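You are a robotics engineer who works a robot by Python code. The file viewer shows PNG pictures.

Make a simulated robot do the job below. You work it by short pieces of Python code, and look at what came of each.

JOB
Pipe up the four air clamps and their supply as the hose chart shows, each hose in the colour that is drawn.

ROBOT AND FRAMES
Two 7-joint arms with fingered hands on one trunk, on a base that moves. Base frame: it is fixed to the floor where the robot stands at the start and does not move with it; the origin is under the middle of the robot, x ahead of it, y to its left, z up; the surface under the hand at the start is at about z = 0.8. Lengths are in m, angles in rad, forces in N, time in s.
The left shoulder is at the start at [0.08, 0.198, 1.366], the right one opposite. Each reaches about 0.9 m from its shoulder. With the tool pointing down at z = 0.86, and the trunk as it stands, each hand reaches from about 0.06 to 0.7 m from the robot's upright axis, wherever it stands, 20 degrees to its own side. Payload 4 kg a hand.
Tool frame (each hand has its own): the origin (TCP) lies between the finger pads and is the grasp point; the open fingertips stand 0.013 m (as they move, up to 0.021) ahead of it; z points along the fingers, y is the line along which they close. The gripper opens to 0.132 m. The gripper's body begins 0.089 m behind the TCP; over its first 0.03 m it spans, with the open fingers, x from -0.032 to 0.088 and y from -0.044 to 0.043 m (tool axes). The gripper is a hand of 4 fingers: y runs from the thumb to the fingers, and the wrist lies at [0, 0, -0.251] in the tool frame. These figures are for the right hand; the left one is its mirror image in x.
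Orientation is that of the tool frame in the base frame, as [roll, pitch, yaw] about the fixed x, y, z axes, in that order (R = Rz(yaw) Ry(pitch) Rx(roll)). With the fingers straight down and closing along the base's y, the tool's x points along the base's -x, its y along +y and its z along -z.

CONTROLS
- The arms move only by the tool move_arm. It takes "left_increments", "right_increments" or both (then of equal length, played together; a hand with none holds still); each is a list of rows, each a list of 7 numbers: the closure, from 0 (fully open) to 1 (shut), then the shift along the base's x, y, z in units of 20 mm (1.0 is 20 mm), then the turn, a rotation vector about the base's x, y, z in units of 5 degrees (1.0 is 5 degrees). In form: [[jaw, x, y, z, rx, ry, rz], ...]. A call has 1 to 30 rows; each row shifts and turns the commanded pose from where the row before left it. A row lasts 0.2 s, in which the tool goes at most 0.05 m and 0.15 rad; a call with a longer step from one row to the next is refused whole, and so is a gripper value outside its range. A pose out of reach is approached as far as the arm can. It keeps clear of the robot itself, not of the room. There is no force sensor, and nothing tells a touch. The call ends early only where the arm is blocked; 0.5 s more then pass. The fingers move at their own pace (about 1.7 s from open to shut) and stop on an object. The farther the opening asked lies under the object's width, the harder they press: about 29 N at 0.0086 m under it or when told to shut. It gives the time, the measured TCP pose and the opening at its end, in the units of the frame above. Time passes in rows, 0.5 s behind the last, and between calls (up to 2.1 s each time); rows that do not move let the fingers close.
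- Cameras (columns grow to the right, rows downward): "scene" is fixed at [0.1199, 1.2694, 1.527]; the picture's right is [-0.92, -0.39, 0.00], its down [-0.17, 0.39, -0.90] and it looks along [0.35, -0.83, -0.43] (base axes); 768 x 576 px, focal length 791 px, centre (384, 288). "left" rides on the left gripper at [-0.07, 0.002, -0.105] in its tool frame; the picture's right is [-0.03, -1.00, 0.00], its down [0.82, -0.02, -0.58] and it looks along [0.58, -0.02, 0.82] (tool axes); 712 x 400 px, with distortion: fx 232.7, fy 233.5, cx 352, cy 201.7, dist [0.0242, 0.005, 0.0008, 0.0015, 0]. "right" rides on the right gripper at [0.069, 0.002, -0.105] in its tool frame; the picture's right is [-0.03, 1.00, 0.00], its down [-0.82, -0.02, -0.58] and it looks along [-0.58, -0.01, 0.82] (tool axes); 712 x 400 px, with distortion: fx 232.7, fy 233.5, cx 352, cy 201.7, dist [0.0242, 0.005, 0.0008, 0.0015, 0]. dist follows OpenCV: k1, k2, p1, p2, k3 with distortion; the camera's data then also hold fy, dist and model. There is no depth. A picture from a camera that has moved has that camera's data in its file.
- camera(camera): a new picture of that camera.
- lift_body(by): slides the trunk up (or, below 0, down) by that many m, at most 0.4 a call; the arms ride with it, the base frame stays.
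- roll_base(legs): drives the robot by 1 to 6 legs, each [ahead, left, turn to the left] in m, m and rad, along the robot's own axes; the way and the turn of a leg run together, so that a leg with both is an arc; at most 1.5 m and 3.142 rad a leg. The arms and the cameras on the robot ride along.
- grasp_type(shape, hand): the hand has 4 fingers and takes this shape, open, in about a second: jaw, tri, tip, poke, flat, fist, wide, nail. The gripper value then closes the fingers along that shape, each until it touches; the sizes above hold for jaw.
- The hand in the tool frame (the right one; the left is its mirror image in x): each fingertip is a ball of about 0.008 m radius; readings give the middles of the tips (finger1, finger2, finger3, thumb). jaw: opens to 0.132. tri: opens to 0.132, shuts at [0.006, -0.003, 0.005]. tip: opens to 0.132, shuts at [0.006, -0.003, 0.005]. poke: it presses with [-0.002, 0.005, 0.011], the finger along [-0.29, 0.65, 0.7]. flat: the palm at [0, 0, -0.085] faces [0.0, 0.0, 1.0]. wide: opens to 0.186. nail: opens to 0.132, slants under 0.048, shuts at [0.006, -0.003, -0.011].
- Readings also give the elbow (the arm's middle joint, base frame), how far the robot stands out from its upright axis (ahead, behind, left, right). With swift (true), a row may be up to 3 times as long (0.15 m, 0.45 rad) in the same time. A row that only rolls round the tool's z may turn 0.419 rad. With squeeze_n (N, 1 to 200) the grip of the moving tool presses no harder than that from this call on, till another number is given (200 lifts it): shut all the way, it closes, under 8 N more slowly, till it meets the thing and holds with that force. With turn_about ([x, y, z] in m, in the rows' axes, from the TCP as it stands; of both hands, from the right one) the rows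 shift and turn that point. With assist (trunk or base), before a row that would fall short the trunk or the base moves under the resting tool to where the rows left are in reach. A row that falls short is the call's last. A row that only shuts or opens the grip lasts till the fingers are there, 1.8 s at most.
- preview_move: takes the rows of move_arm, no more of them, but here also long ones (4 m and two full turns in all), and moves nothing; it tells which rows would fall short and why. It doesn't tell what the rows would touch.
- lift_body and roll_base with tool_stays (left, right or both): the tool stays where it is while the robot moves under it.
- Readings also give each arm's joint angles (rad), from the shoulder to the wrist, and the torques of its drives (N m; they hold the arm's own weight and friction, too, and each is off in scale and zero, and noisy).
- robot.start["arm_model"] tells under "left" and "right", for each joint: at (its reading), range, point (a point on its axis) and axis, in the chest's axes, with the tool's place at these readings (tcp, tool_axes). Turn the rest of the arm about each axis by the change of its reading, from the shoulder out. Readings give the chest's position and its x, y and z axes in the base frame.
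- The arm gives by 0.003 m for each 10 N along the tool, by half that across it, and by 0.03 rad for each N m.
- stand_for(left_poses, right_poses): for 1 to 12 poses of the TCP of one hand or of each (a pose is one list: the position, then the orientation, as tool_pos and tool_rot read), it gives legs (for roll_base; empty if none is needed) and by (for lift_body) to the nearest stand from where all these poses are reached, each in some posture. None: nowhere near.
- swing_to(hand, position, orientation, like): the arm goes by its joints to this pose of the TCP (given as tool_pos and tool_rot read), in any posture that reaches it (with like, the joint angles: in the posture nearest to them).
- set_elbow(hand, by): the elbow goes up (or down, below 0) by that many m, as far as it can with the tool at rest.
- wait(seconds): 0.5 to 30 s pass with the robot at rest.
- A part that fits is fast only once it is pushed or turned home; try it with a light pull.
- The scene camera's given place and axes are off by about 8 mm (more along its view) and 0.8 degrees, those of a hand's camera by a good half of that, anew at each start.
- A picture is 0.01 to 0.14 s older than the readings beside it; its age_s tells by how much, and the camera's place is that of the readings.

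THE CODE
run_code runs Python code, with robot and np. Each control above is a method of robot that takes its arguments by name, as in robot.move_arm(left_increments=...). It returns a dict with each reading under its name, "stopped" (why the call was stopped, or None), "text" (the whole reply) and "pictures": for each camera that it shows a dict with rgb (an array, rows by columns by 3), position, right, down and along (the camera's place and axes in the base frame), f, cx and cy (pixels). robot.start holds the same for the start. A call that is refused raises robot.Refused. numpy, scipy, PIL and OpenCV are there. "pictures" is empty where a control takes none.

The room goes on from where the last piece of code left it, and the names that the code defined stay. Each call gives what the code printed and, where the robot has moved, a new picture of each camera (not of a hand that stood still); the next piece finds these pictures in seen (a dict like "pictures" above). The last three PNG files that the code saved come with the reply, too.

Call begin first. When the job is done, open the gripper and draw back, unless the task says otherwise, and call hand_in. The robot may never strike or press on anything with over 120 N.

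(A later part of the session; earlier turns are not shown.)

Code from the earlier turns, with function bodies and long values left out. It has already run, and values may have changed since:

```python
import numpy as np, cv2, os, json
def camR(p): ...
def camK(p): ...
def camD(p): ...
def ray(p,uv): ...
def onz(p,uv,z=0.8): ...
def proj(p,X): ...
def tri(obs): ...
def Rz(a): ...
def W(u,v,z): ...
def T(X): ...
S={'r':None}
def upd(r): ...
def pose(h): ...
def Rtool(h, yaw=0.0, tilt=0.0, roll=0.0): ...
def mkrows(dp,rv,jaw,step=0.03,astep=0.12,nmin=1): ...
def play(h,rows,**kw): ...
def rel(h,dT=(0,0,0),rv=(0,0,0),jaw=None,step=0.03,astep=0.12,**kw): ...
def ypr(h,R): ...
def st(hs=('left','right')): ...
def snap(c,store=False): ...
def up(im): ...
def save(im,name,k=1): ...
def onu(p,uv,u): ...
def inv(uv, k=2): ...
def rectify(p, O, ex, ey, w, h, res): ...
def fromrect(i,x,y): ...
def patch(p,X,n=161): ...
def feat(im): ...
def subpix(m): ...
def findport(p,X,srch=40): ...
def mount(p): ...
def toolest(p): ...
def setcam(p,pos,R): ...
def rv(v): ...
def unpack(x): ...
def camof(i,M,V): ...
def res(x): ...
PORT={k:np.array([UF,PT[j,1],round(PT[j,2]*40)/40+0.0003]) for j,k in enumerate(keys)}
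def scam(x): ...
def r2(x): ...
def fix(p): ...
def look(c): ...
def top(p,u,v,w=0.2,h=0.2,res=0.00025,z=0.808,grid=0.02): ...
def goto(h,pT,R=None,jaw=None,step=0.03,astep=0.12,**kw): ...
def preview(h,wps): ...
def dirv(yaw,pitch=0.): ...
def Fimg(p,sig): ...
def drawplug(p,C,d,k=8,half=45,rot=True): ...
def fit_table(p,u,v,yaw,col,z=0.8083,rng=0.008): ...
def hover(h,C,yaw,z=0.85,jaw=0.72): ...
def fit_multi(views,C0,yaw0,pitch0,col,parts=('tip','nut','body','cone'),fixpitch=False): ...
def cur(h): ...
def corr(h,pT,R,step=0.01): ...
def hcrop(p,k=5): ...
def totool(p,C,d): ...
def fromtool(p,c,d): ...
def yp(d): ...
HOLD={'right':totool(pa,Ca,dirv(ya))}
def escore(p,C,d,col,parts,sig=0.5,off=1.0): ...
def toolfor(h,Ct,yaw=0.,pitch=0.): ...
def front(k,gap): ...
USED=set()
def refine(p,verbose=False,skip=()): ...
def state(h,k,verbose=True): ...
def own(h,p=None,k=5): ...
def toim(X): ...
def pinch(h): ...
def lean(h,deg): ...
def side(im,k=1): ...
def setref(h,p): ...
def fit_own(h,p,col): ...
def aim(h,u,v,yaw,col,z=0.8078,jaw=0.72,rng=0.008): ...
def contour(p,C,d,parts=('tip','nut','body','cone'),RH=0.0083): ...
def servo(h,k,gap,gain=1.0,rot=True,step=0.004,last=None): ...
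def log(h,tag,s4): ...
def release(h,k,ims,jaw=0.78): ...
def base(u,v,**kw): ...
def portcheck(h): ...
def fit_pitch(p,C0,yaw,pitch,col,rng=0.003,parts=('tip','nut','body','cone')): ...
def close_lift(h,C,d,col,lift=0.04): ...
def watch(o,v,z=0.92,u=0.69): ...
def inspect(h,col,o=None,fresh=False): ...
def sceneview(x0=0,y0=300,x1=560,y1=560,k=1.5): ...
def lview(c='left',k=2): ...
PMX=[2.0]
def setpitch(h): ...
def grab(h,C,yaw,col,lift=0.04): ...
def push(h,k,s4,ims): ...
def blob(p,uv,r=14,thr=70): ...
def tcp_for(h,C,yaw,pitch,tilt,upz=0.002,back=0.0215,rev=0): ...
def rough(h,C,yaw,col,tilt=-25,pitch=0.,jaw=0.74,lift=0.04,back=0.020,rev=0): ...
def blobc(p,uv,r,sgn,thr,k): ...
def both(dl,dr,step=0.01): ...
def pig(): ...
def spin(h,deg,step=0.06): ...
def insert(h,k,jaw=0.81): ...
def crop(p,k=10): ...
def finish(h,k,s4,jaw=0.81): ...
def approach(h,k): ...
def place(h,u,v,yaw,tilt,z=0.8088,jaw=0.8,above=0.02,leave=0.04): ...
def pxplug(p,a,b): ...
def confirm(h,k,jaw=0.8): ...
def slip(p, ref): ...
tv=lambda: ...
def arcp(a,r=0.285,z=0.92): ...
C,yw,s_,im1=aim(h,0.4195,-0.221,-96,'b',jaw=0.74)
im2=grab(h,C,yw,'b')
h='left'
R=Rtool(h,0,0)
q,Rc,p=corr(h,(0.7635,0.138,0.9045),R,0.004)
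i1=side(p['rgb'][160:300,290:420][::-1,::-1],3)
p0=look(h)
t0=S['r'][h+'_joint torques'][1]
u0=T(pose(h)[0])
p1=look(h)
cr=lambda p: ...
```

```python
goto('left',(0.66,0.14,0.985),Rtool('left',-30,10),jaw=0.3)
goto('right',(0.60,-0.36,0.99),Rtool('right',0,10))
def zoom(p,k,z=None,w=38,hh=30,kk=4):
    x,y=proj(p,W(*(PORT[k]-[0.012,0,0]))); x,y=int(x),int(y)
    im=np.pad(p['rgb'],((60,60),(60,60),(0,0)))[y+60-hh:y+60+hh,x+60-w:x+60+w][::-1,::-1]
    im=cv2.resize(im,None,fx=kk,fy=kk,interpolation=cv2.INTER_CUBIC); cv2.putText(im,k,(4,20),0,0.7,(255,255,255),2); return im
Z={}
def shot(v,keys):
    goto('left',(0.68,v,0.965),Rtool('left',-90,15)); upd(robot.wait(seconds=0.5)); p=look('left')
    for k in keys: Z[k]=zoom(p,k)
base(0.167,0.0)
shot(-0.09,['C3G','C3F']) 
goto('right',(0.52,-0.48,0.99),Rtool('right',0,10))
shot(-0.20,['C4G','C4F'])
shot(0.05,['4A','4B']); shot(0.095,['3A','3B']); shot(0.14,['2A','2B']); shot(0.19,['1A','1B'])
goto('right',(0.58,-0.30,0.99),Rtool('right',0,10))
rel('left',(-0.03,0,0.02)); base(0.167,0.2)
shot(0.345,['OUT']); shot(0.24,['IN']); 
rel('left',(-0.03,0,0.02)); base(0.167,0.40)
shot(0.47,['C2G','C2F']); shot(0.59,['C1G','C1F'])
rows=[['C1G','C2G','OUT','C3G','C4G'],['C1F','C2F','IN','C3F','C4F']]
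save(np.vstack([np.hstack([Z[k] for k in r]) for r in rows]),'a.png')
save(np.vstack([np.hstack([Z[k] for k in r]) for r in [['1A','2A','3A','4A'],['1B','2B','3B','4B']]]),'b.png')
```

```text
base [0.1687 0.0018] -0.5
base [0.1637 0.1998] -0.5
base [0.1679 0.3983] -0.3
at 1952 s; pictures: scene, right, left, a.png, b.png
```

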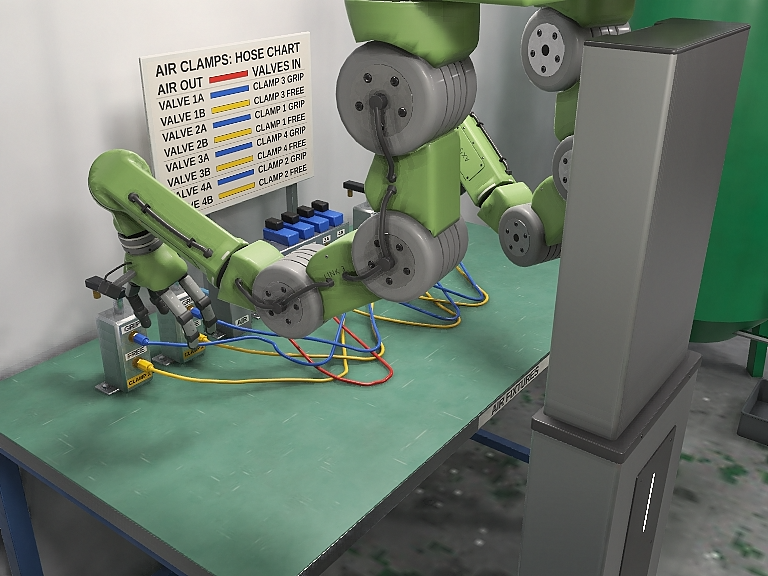

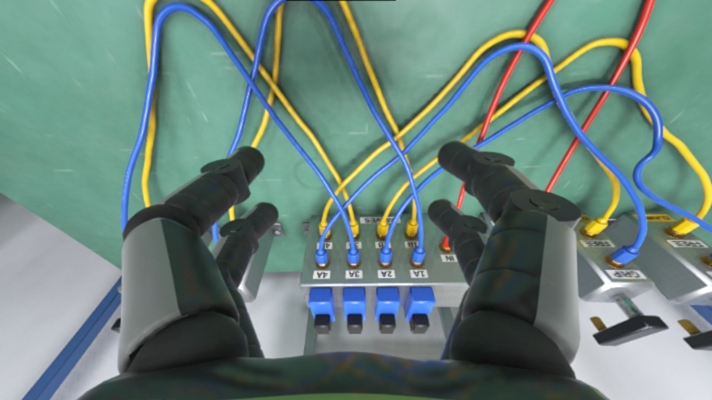

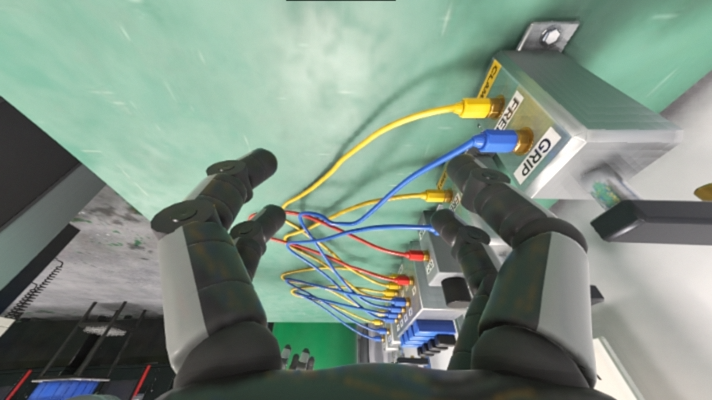

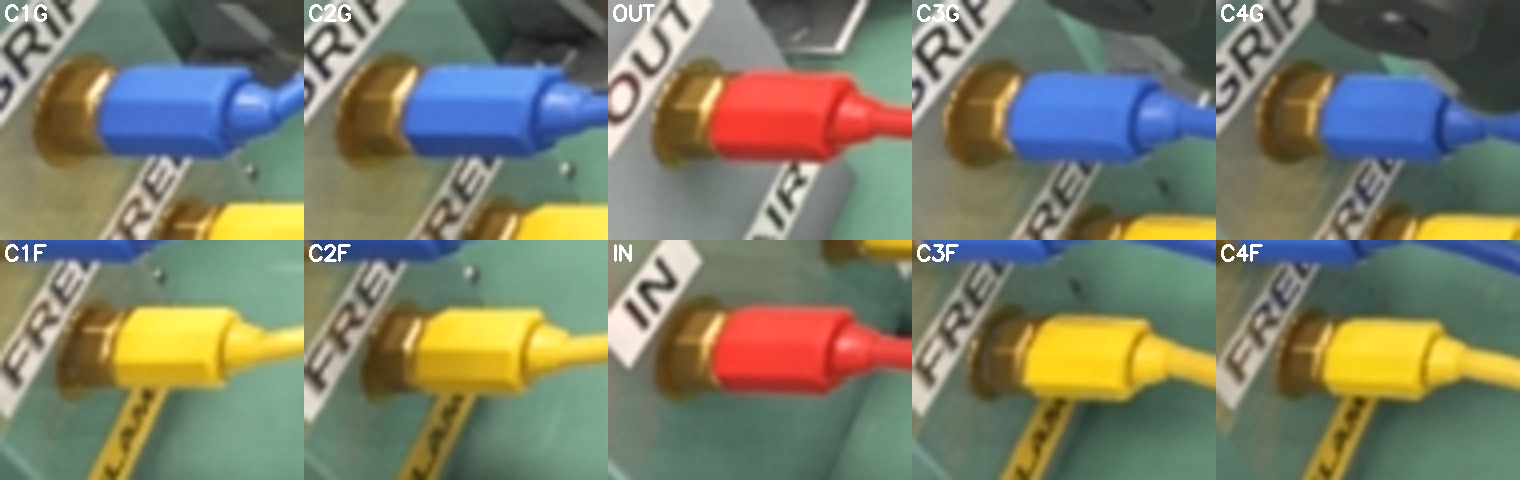

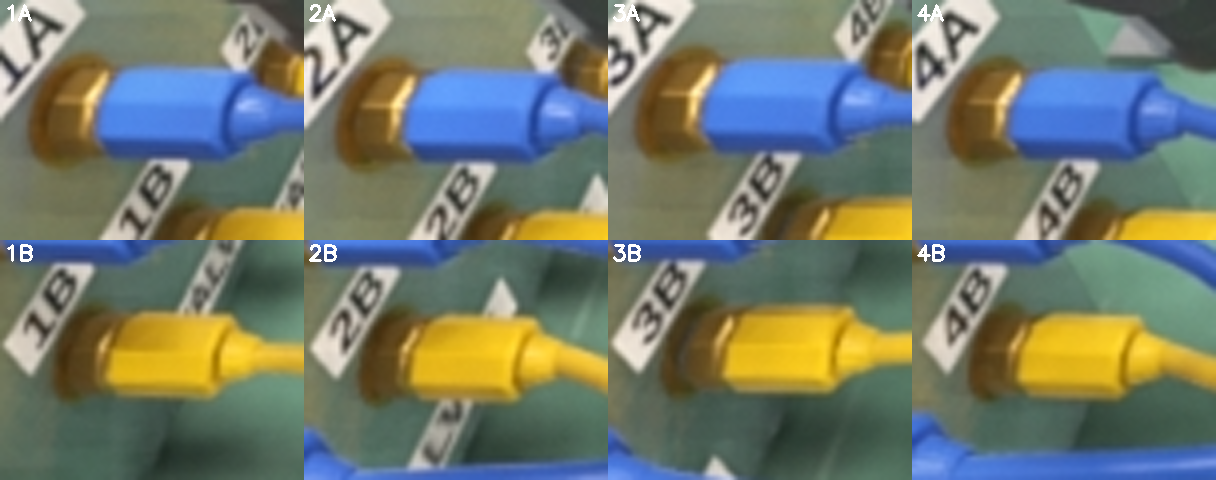

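```python
rel('left',(-0.03,0,0.02)); goto('right',(0.58,0.05,0.99),Rtool('right',0,10))
base(0.167,0.0)
def zoom2(p,k,kk=8):
    im=rectify(p,tuple(PORT[k]-[0.012,0,0]),(-1,0,0),(0,0,-1),480,300,0.00011).copy()
    im=np.clip(255*(im/255.)**0.75,0,255).astype('u1'); cv2.putText(im,k,(4,20),0,0.7,(255,255,255),2); return im
def gam(im): return np.clip(255*(im/255.)**0.7,0,255).astype('u1')
Z2={}
def shot2(u,v,z,keys,jaw=0.6):
    goto('left',(u,v,z),Rtool('left',-90,10),jaw=jaw,step=0.02); upd(robot.wait(seconds=0.5)); p=look('left')
    for k in keys: Z2[k]=gam(zoom(p,k,w=26,hh=18,kk=9))
    return p
shot2(0.72,0.175,0.95,['2B']); p=shot2(0.72,0.128,0.95,['3B']); shot2(0.72,0.081,0.95,['4B'])
shot2(0.72,-0.06,0.95,['C3F'])
save(np.vstack([np.hstack([Z2['2B'],Z2['3B']]),np.hstack([Z2['4B'],Z2['C3F']])]),'a.png'); save(p['rgb'],'b.png'); st()
```

```text
base [0.169  0.0146] -0.6
left T [ 0.7186 -0.0576  0.9493] yaw,tilt,roll [-90.1   9.9  -0.1] w 0.053 q [-0.435, 0.394, 0.492, 1.004, 2.475, 2.279, -0.337]
right T [ 0.5771 -0.3365  0.9894] yaw,tilt,roll [-0.2 10.   0. ] w 0.09 q [0.471, -0.389, 0.937, 1.646, 2.023, 2.768, -0.072]
base [0.1692 0.015 ] -0.6 chest z 1.3692 t 1964.6
at 1965 s; pictures: scene, right, left, a.png, b.png
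```

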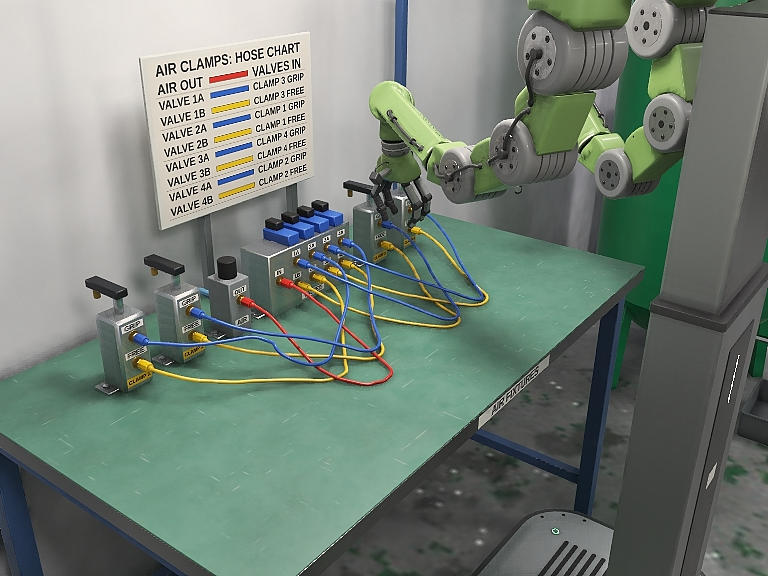

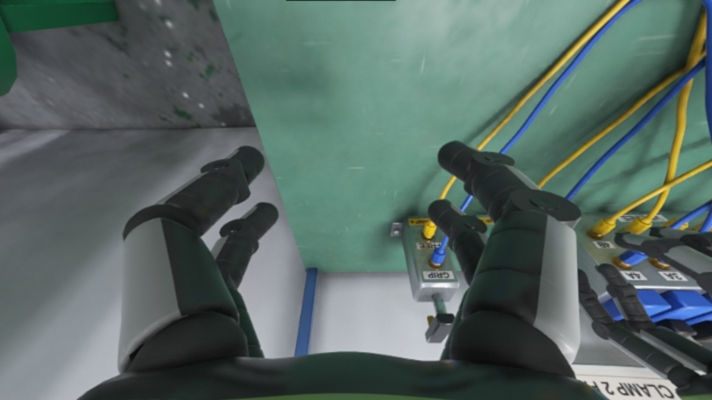

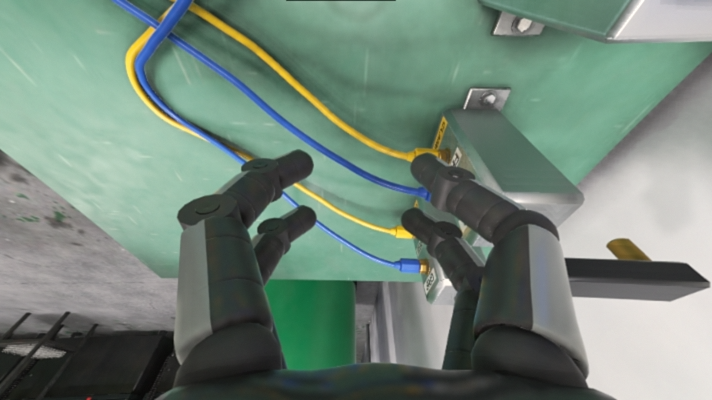

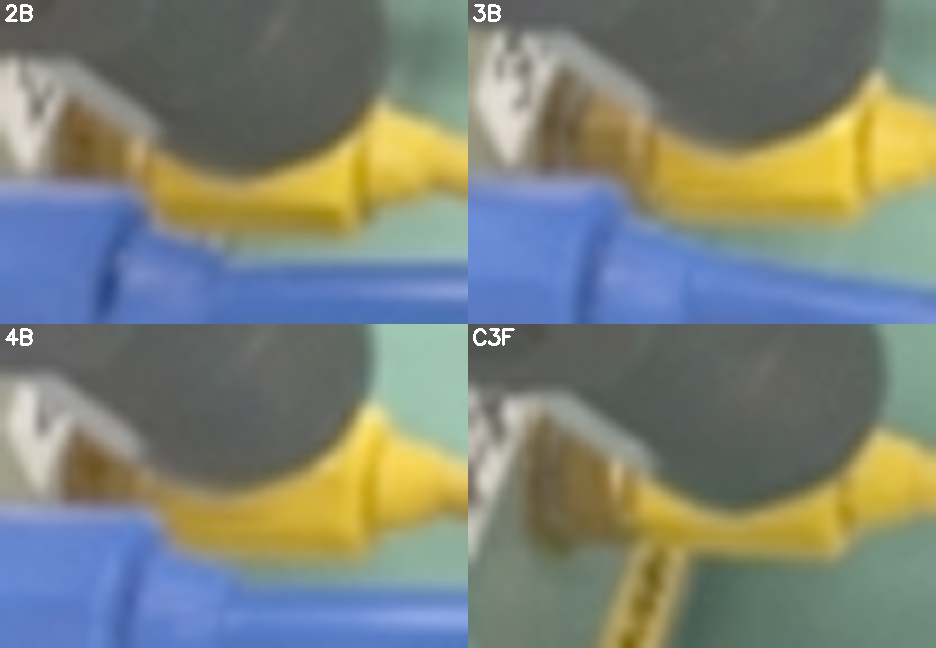

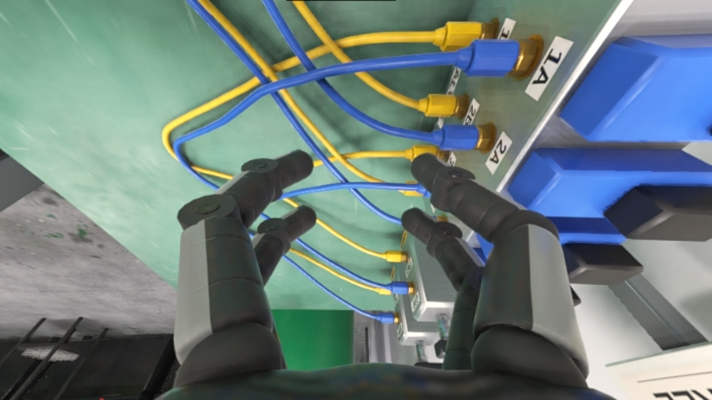

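```python
Z3={}; P3={}
def shot3(k,u=0.715,z=0.95,dv=-0.03):
    R=Rtool('left',-90,10); pT=(u,PORT[k][1]+dv,z)
    goto('left',pT,R,jaw=0.6,step=0.02); corr('left',pT,R); upd(robot.wait(seconds=0.5)); p=look('left'); P3[k]=p
    Z3[k]=gam(zoom(p,k,w=27,hh=19,kk=9))
goto('right',(0.50,-0.46,0.99),Rtool('right',0,10))
for k in ['C3F','4B','3B','2B','1B']: shot3(k)
save(np.vstack([np.hstack([Z3['1B'],Z3['2B'],Z3['4B']]),np.hstack([Z3['3B'],Z3['C3F'],Z3['4B']*0])]),'a.png'); st('left')
```

```text
left T [0.7146 0.1576 0.9503] yaw,tilt,roll [-90.    9.6  -0. ] w 0.053 q [-0.01, 0.154, 0.635, 1.187, 2.274, 2.583, -0.958]
base [0.1692 0.015 ] -0.6 chest z 1.3708 t 1977.7
at 1978 s; pictures: scene, right, left, a.png
```

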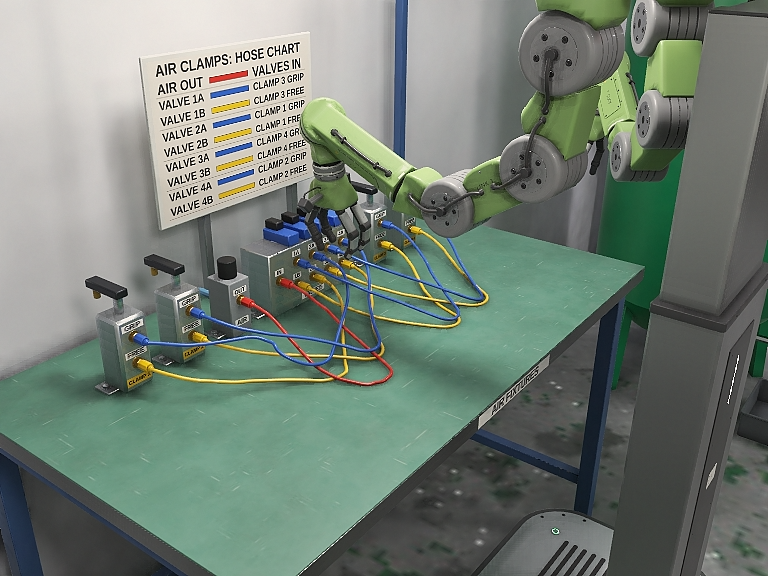

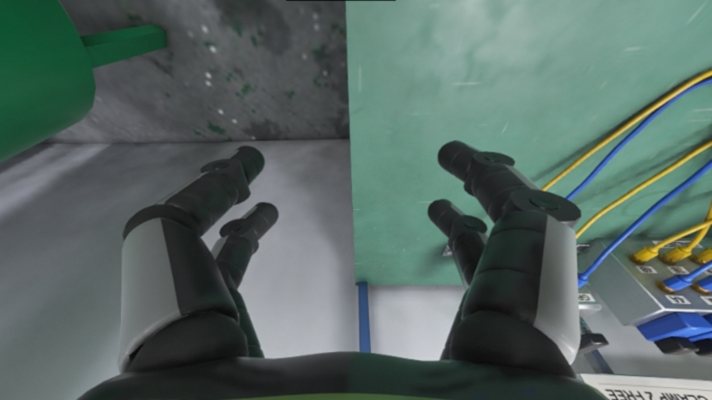

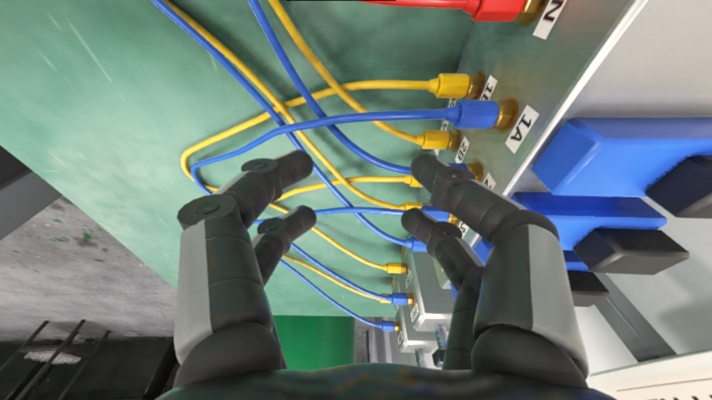

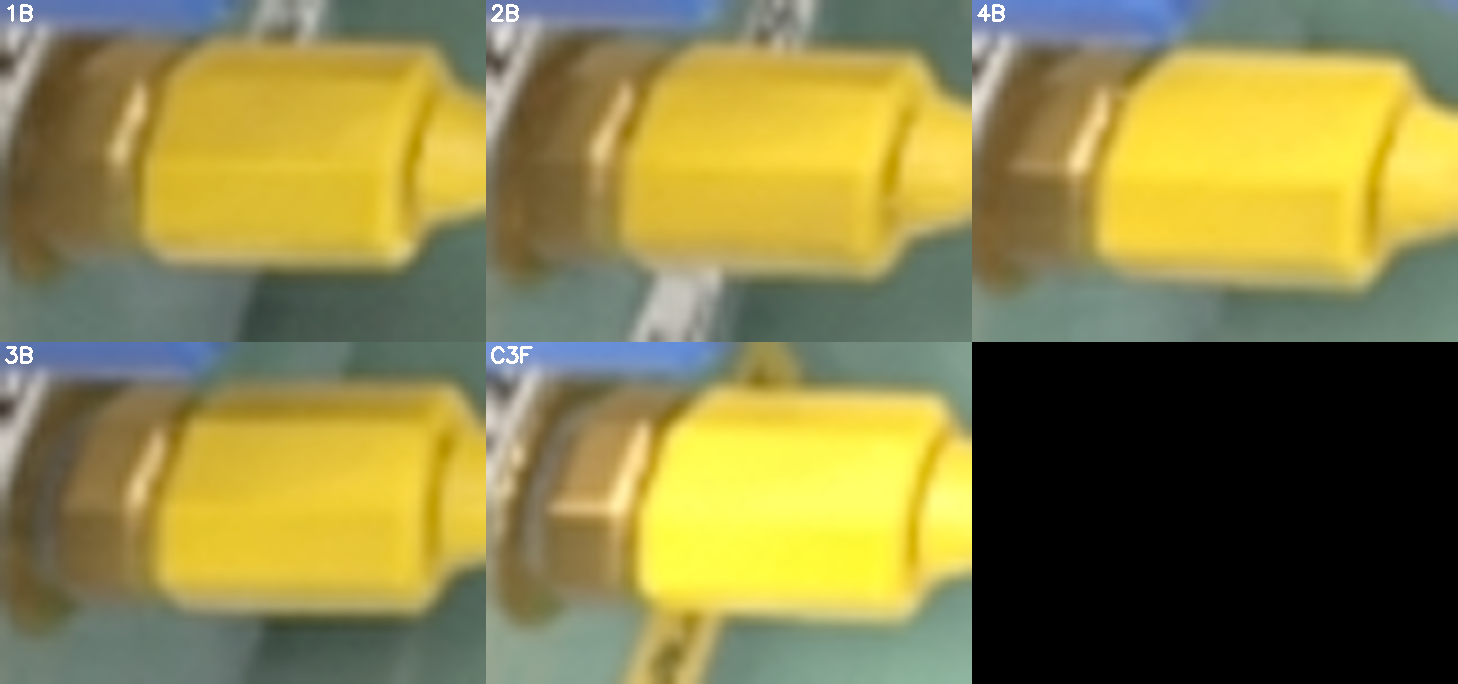

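```python
goto('left',(0.64,0.22,0.98),Rtool('left',-40,10),jaw=0.3)
h='right'; R=Rtool(h,0,0)
goto(h,(0.64,-0.20,0.98),Rtool(h,0,8),jaw=0.72)
goto(h,(0.73,-0.095,0.965),R,step=0.015)
corr(h,(0.762,-0.095,0.935),R,0.008)
cr=lambda p: side(p['rgb'][130:300,280:425][::-1,::-1],2.6)
ims=[]
for z_ in (0.905,0.88,0.8555):
    q,Rc,p=corr(h,(0.762,-0.095,z_),R,0.006); print(q,S['r'][h+'_joint torques']); ims.append(cr(p))
save(np.hstack(ims),'a.png')
```

```text
[ 0.7628 -0.0959  0.9063] [-0.28, 15.24, 11.88, 6.59, -0.13, 0.04, -0.04]
[ 0.7615 -0.0966  0.8801] [-0.62, 14.63, 11.5, 6.67, 0.02, -0.09, 0.01]
[ 0.7621 -0.0927  0.8575] [-0.78, 14.74, 11.5, 6.55, -0.06, 0.05, -0.01]
at 1991 s; pictures: scene, right, left, a.png
```

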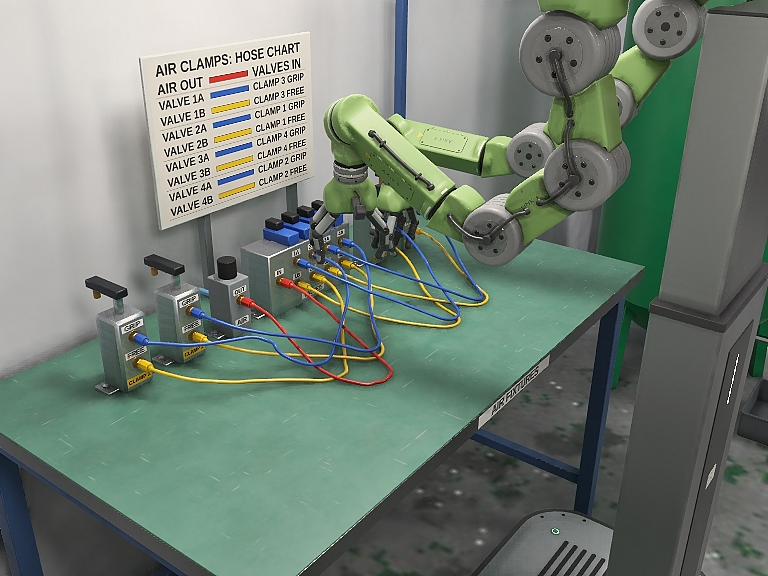

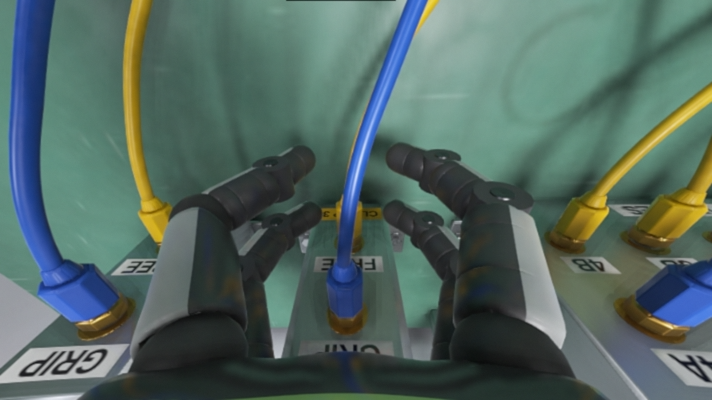

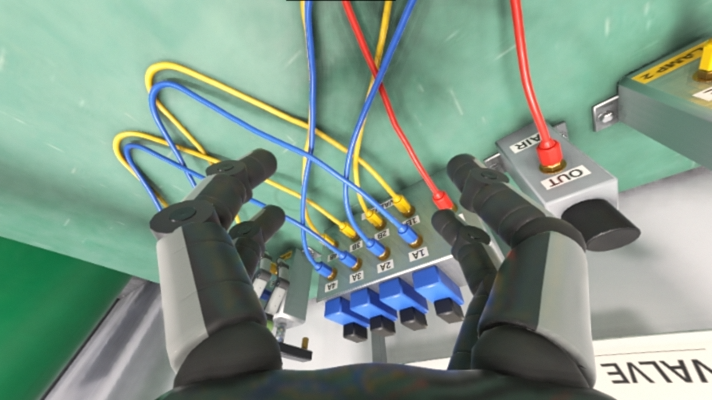

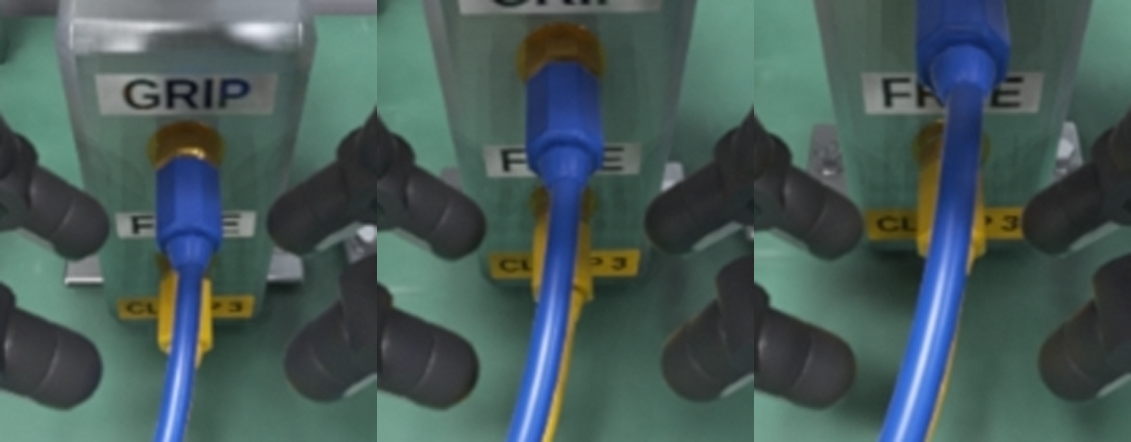

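```python
q,Rc,p=corr(h,(0.7625,-0.0952,0.8548),R,0.003); print(q)
goto('left',(0.67,0.12,0.965),Rtool('left',-80,15),jaw=0.0)
goto('left',(0.68,0.045,0.945),Rtool('left',-90,15)); upd(robot.wait(seconds=0.5))
rel(h,jaw=0.86); rel(h,jaw=1.0); upd(robot.wait(seconds=0.5)); print(S['r'][h+'_fingertips'])
u0=T(pose(h)[0]); t0=S['r'][h+'_joint torques'][1]; print(u0,t0)
ims=[gam(zoom(look('left'),'C3F',w=20,hh=14,kk=9))]
def stepu(dx,tag,pic=False):
    rel(h,(dx,0,0),step=0.002); print(tag,((T(pose(h)[0])-u0)*1000).round(1),round(S['r'][h+'_joint torques'][1]-t0,1))
    if pic: ims.append(gam(zoom(look('left'),'C3F',w=20,hh=14,kk=9)))
stepu(-0.003,'-3'); stepu(-0.002,'-5',True); stepu(0.005,'0')
for i in range(6): stepu(0.002,'+%d'%(2*i+2),i==5)
stepu(-0.010,'+2',True)
save(np.hstack(ims),'a.png')
```

```text
[ 0.7613 -0.0955  0.8538]
[[0.0182, 0.0094, 0.0064], [-0.0177, 0.0129, 0.0049], [-0.0182, -0.0123, 0.0045], [0.0183, -0.0066, 0.0059]]
[ 0.7609 -0.0958  0.8542] 15.92
-3 [1.4 1.2 0.4] -3.1
-5 [1.3 1.3 0.4] -5.1
0 [1.7 1.5 0.1] -0.7
+2 [1.9 1.5 0. ] 1.5
+4 [ 1.   0.6 -1.8] 4.1
+6 [ 1.2  0.6 -1.9] 5.7
+8 [ 2.3  0.5 -2.2] 6.5
+10 [ 2.7  0.5 -2.4] 7.7
+12 [ 4.1  1.1 -1.9] 9.3
+2 [ 3.2  0.7 -0.8] 1.4
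at 2005 s; pictures: scene, right, left, a.png
```

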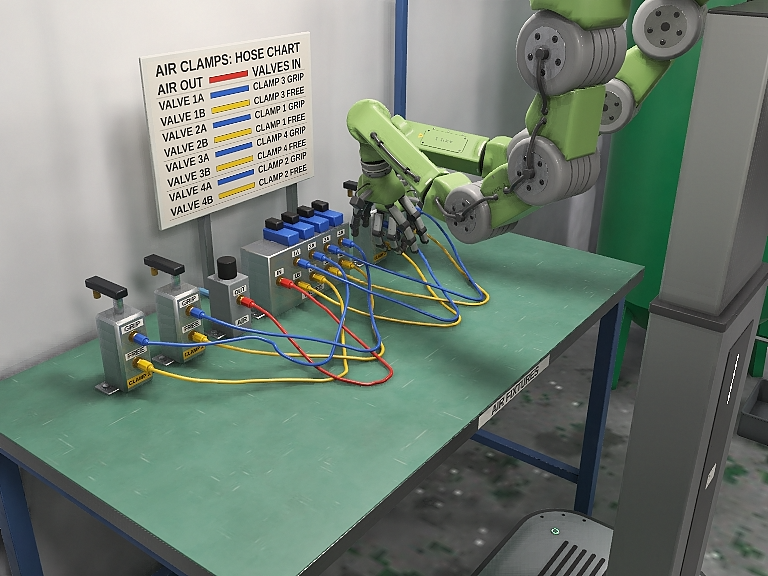

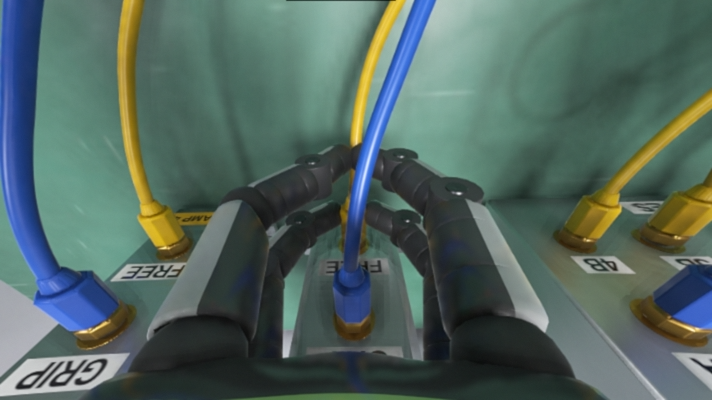

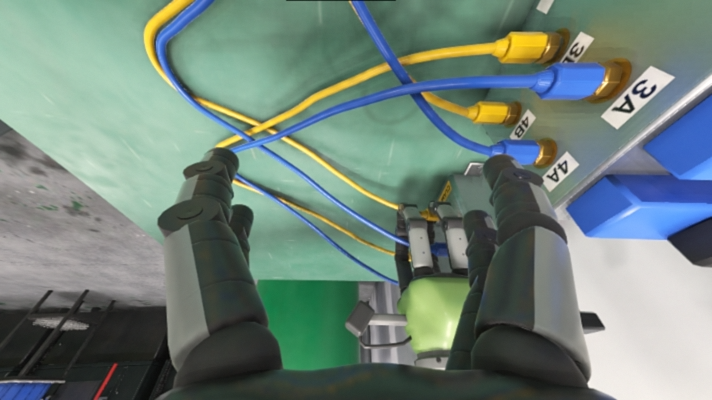

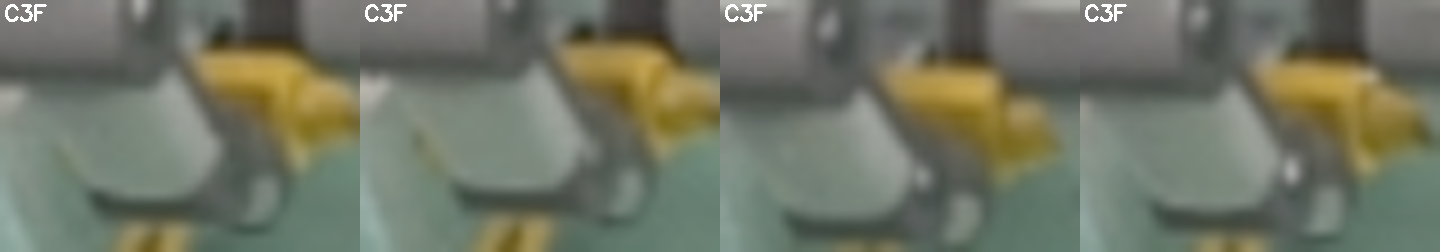

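```python
ims=[]
stepu(0.004,'+6'); stepu(0.004,'+10'); stepu(0.002,'+12'); stepu(0.002,'+14'); stepu(0.002,'+16',True)
stepu(-0.012,'+4'); stepu(-0.005,'-1',True); stepu(0.005,'+4',True)
rel(h,jaw=0.72); upd(robot.wait(seconds=0.5))
ims.append(gam(zoom(look('left'),'C3F',w=20,hh=14,kk=9)))
corr(h,(0.761,-0.095,0.93),R,0.008); rel(h,(-0.03,0,0.04),step=0.015)
goto(h,(0.62,-0.22,0.98),Rtool(h,0,8),jaw=0.3); goto(h,(0.52,-0.44,0.99),Rtool(h,0,10))
old=Z3['C3F']; rel('left',(0,0,0.015)); shot3('C3F')
save(np.hstack(ims),'b.png'); save(np.hstack([old,Z3['C3F'],Z3['4B']]),'a.png')
```

```text
+6 [ 3.5  0.8 -1. ] 4.0
+10 [ 3.8  0.6 -1.3] 6.6
+12 [ 3.6 -0.4 -1.4] 9.3
+14 [ 3.8 -0.3 -1.6] 10.5
+16 [ 4.  -0.2 -3.2] 12.5
+4 [ 2.7  0.8 -2.5] 3.3
-1 [ 1.4 -0.8  0.1] -1.1
+4 [ 1.9 -0.5 -0.2] 3.2
at 2026 s; pictures: scene, right, left, b.png, a.png
```

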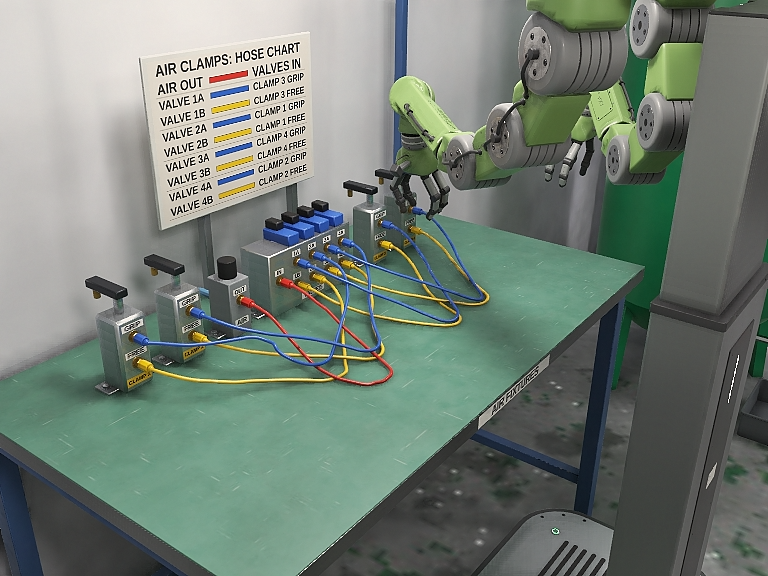

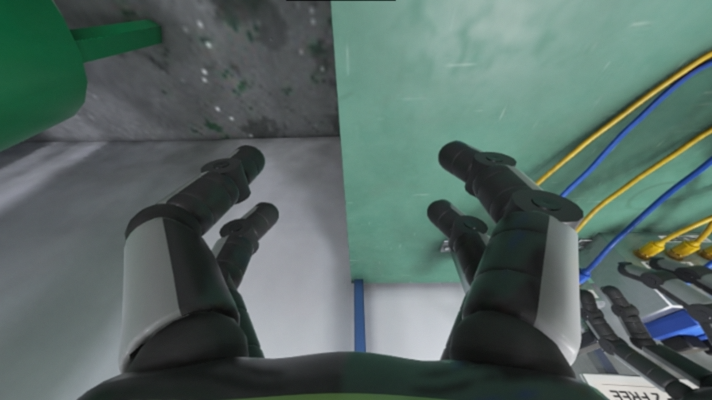

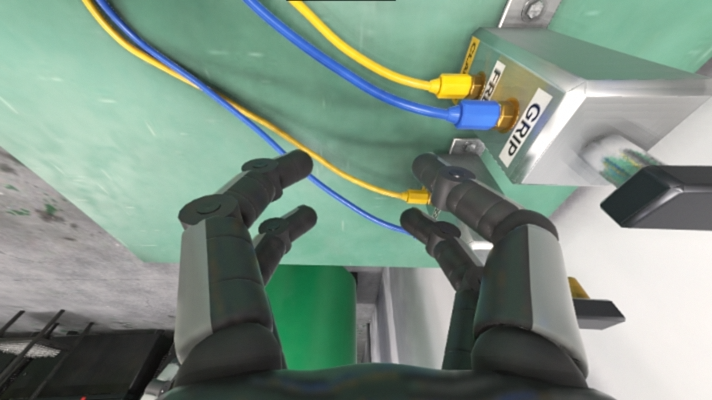

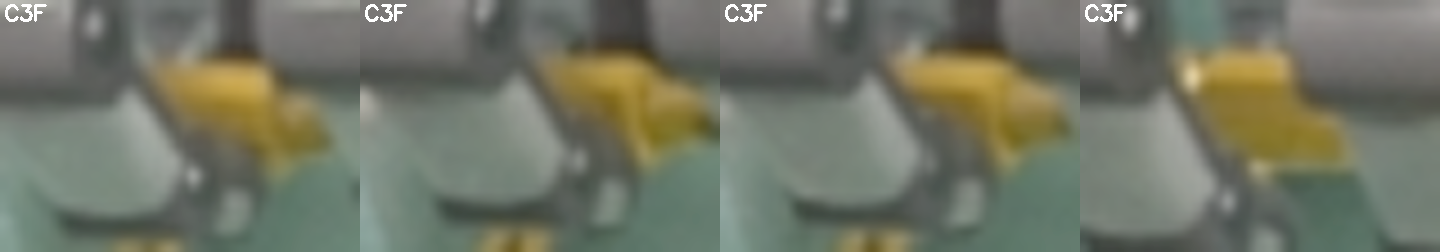

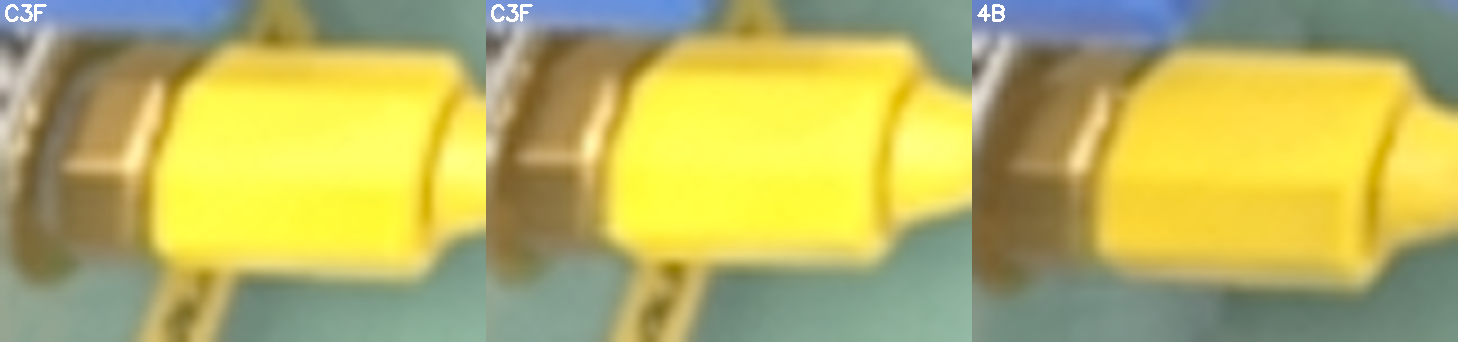

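```python
goto('left',(0.65,0.0,0.985),Rtool('left',-50,12),jaw=0.3); goto('left',(0.62,0.22,0.99),Rtool('left',-50,12))
base(0.167,0.17)
h='right'
G3,R3=tcp_for(h,np.array([0.8036,0.093,0.8503]),0,0,25,0.0,0.023); print(G3)
goto(h,(0.62,0.0,0.98),Rtool(h,0,20),jaw=0.8)
preview(h,[(G3+[-0.015,0,0.09],R3),(G3+[-0.015,0,0],R3),(G3,R3)])
goto(h,G3+[-0.015,-0.003,0.095],R3,step=0.015)
goto('left',(0.67,0.27,0.96),Rtool('left',-90,15),jaw=0.0); upd(robot.wait(seconds=0.5))
q,Rc,p=corr(h,G3+[-0.015,-0.003,0.075],R3,0.006)
save(side(p['rgb'][40:330,200:520][::-1,::-1],3),'a.png'); st()
```

```text
base [0.1656 0.1694] -0.8
[0.7622 0.093  0.8472]
4 every row is in reach
right fingertips at the last pose, as now bent (base frame): [[0.755, -0.079, 0.833], [0.786, -0.087, 0.849], [0.776, -0.128, 0.849], [0.744, -0.12, 0.834]]
left T [0.669  0.2686 0.9592] yaw,tilt,roll [-90.2  15.2  -0.1] w 0.1321 q [-0.061, -0.101, 0.911, 1.185, 2.386, 2.567, -0.855]
right T [0.7469 0.0895 0.9229] yaw,tilt,roll [ 0.2 25.   0.2] w 0.0266 q [-0.304, 0.145, 0.243, 1.6, 2.412, 1.904, 1.222]
base [0.1656 0.1699] -0.8 chest z 1.3676 t 2040.3
at 2040 s; pictures: scene, right, left, a.png
```

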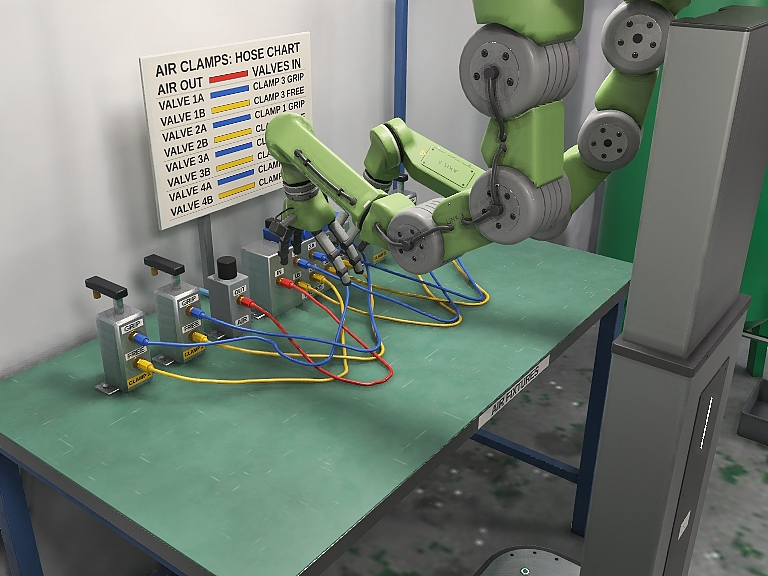

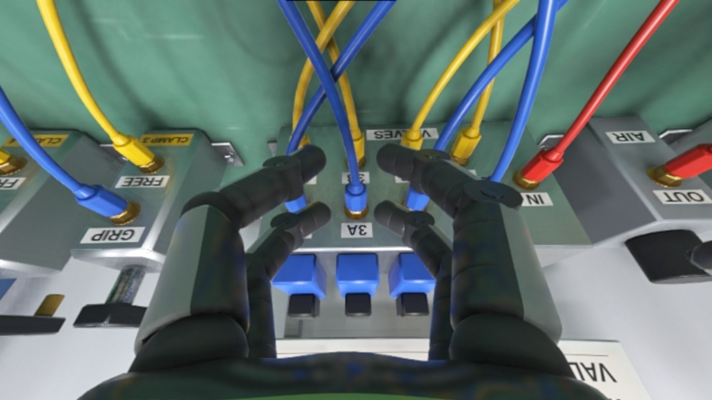

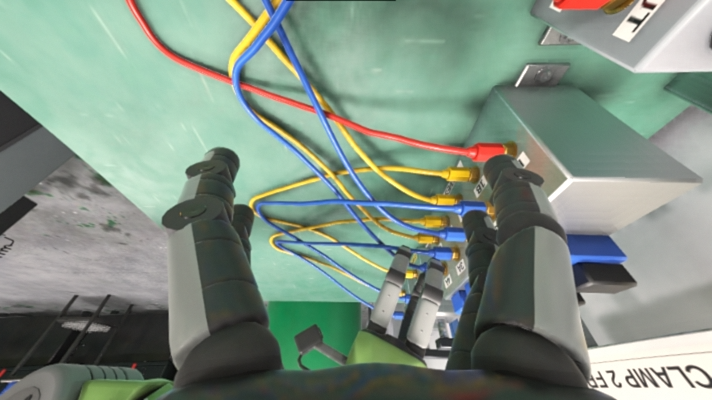

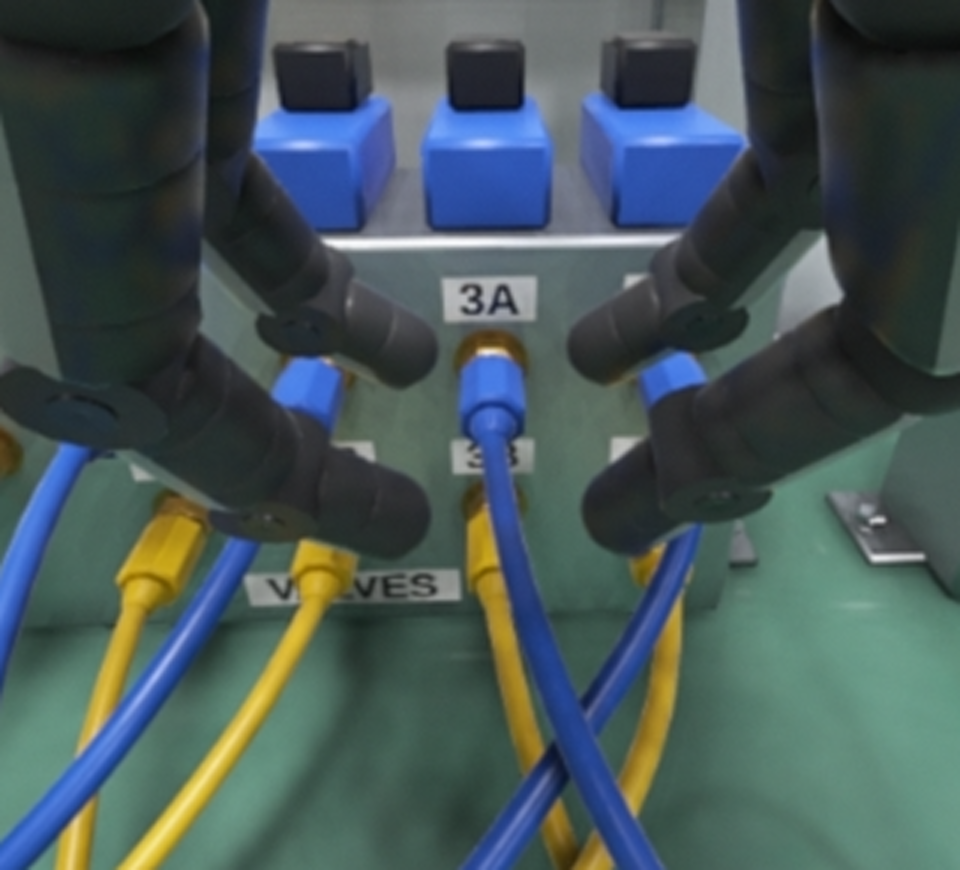

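```python
ims=[]; im2=[]
for dz,dv in ((0.055,-0.003),(0.035,-0.002),(0.018,-0.001),(0.001,0.0)):
    want=G3+[-0.016,dv,dz]; q,Rc,p=corr(h,want,R3,0.005); print(((q-want)*1000).round(1),S['r'][h+'_joint torques'])
    ims.append(side(p['rgb'][60:360,230:480][::-1,::-1],1.5)); im2.append(side(look('left')['rgb'][150:350,300:550][::-1,::-1],1.5))
    if np.linalg.norm(q-want)>0.005: break
save(np.vstack([np.hstack(ims),np.hstack(im2)]),'a.png')
```

```text
[-0.1  0.1  0.9] [-0.63, 10.17, 9.63, 6.65, -0.05, -0.42, 0.04]
[-0.3  0.6  1.8] [-1.32, 9.41, 8.19, 5.37, 0.08, -0.1, 0.06]
[0.9 0.1 3.6] [-0.04, 6.94, 6.29, 4.28, 0.13, 0.16, 0.02]
[1.1 0.5 1.2] [-0.04, 4.76, 4.49, 2.66, 0.08, 0.62, 0.15]
at 2046 s; pictures: scene, right, a.png
```

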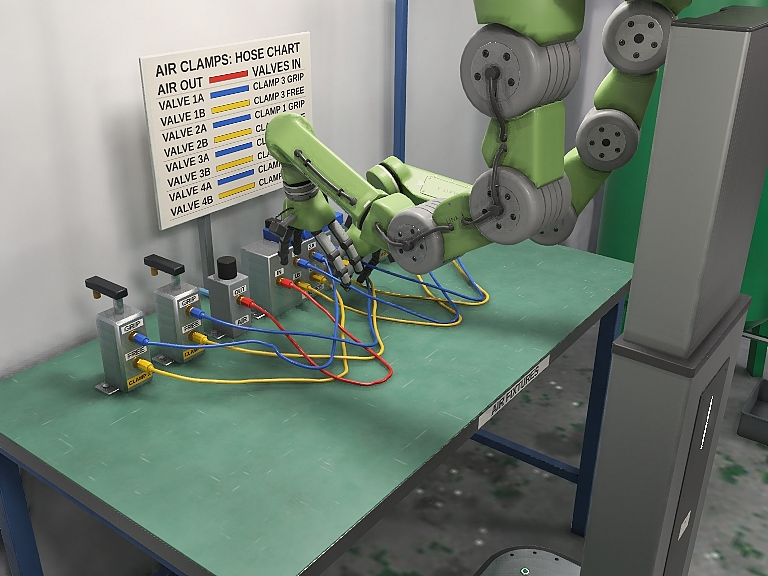

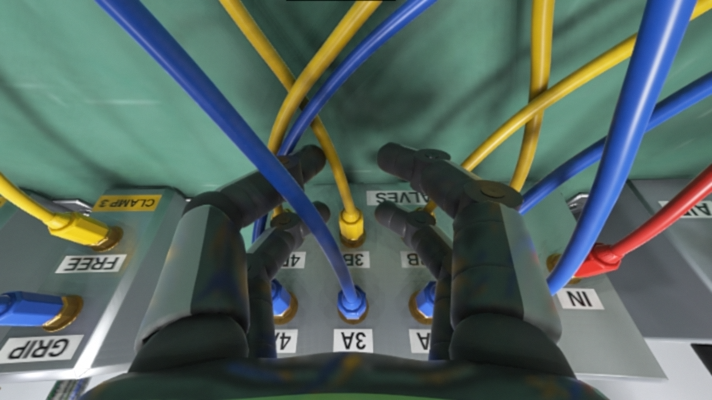

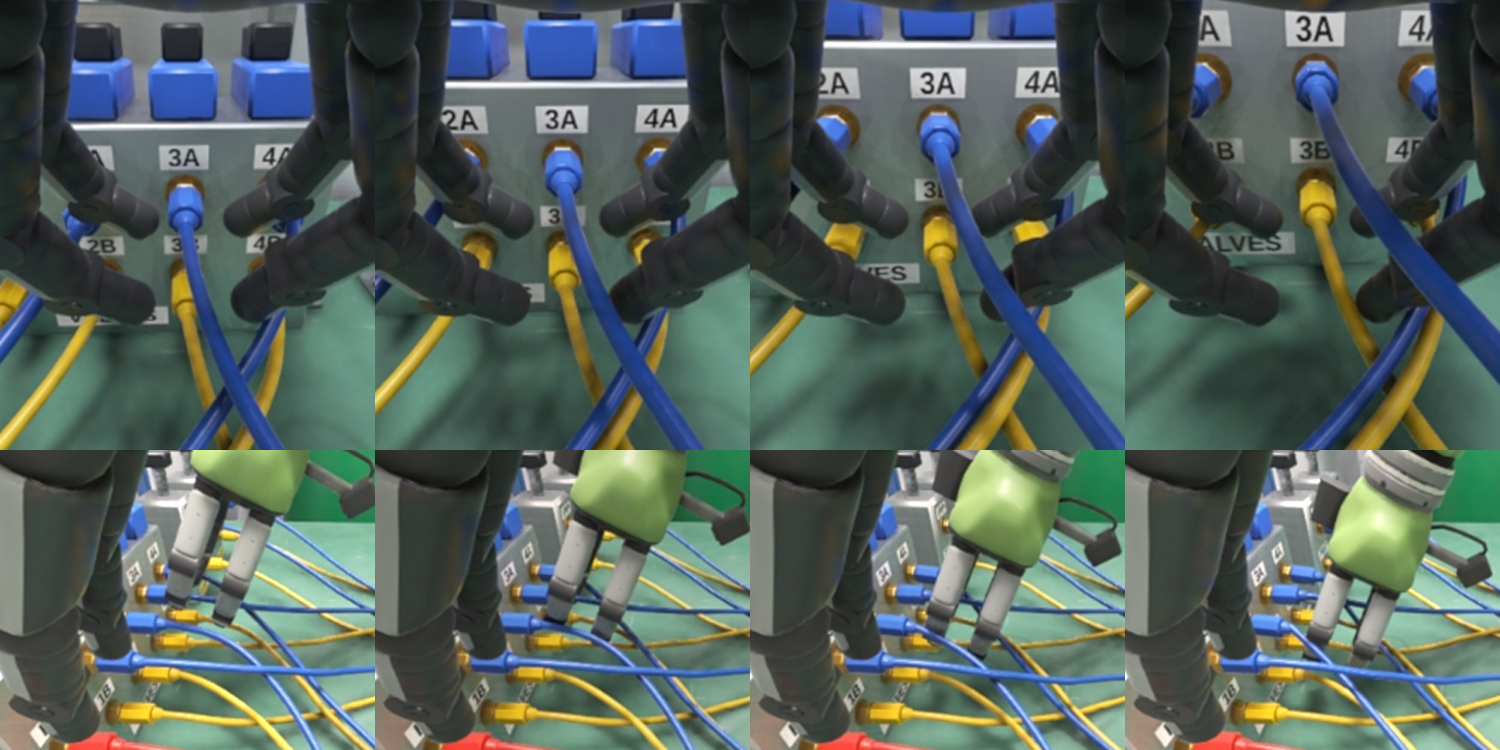

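```python
ims=[]
for du in (-0.010,-0.005,0.0):
    want=G3+[du,0,0.0]; q,Rc,p=corr(h,want,R3,0.003); print(((q-want)*1000).round(1),S['r'][h+'_joint torques'])
    ims.append(side(p['rgb'][130:350,250:460][::-1,::-1],2.3))
    if np.linalg.norm(q-want)>0.005: break
save(np.hstack(ims),'a.png'); save(side(look('left')['rgb'][150:350,330:520][::-1,::-1],4),'b.png')
```

```text
[-1.4  0.3 -0.4] [0.77, 7.58, 5.85, 3.46, -0.21, -0.27, 0.21]
[-3.4 -0.  -2.9] [1.35, 12.27, 8.91, 5.11, -0.38, -1.34, 0.17]
[-6.   0.9 -3.4] [3.33, 18.45, 14.36, 8.74, -1.56, -3.23, 0.23]
at 2049 s; pictures: scene, right, a.png, b.png
```

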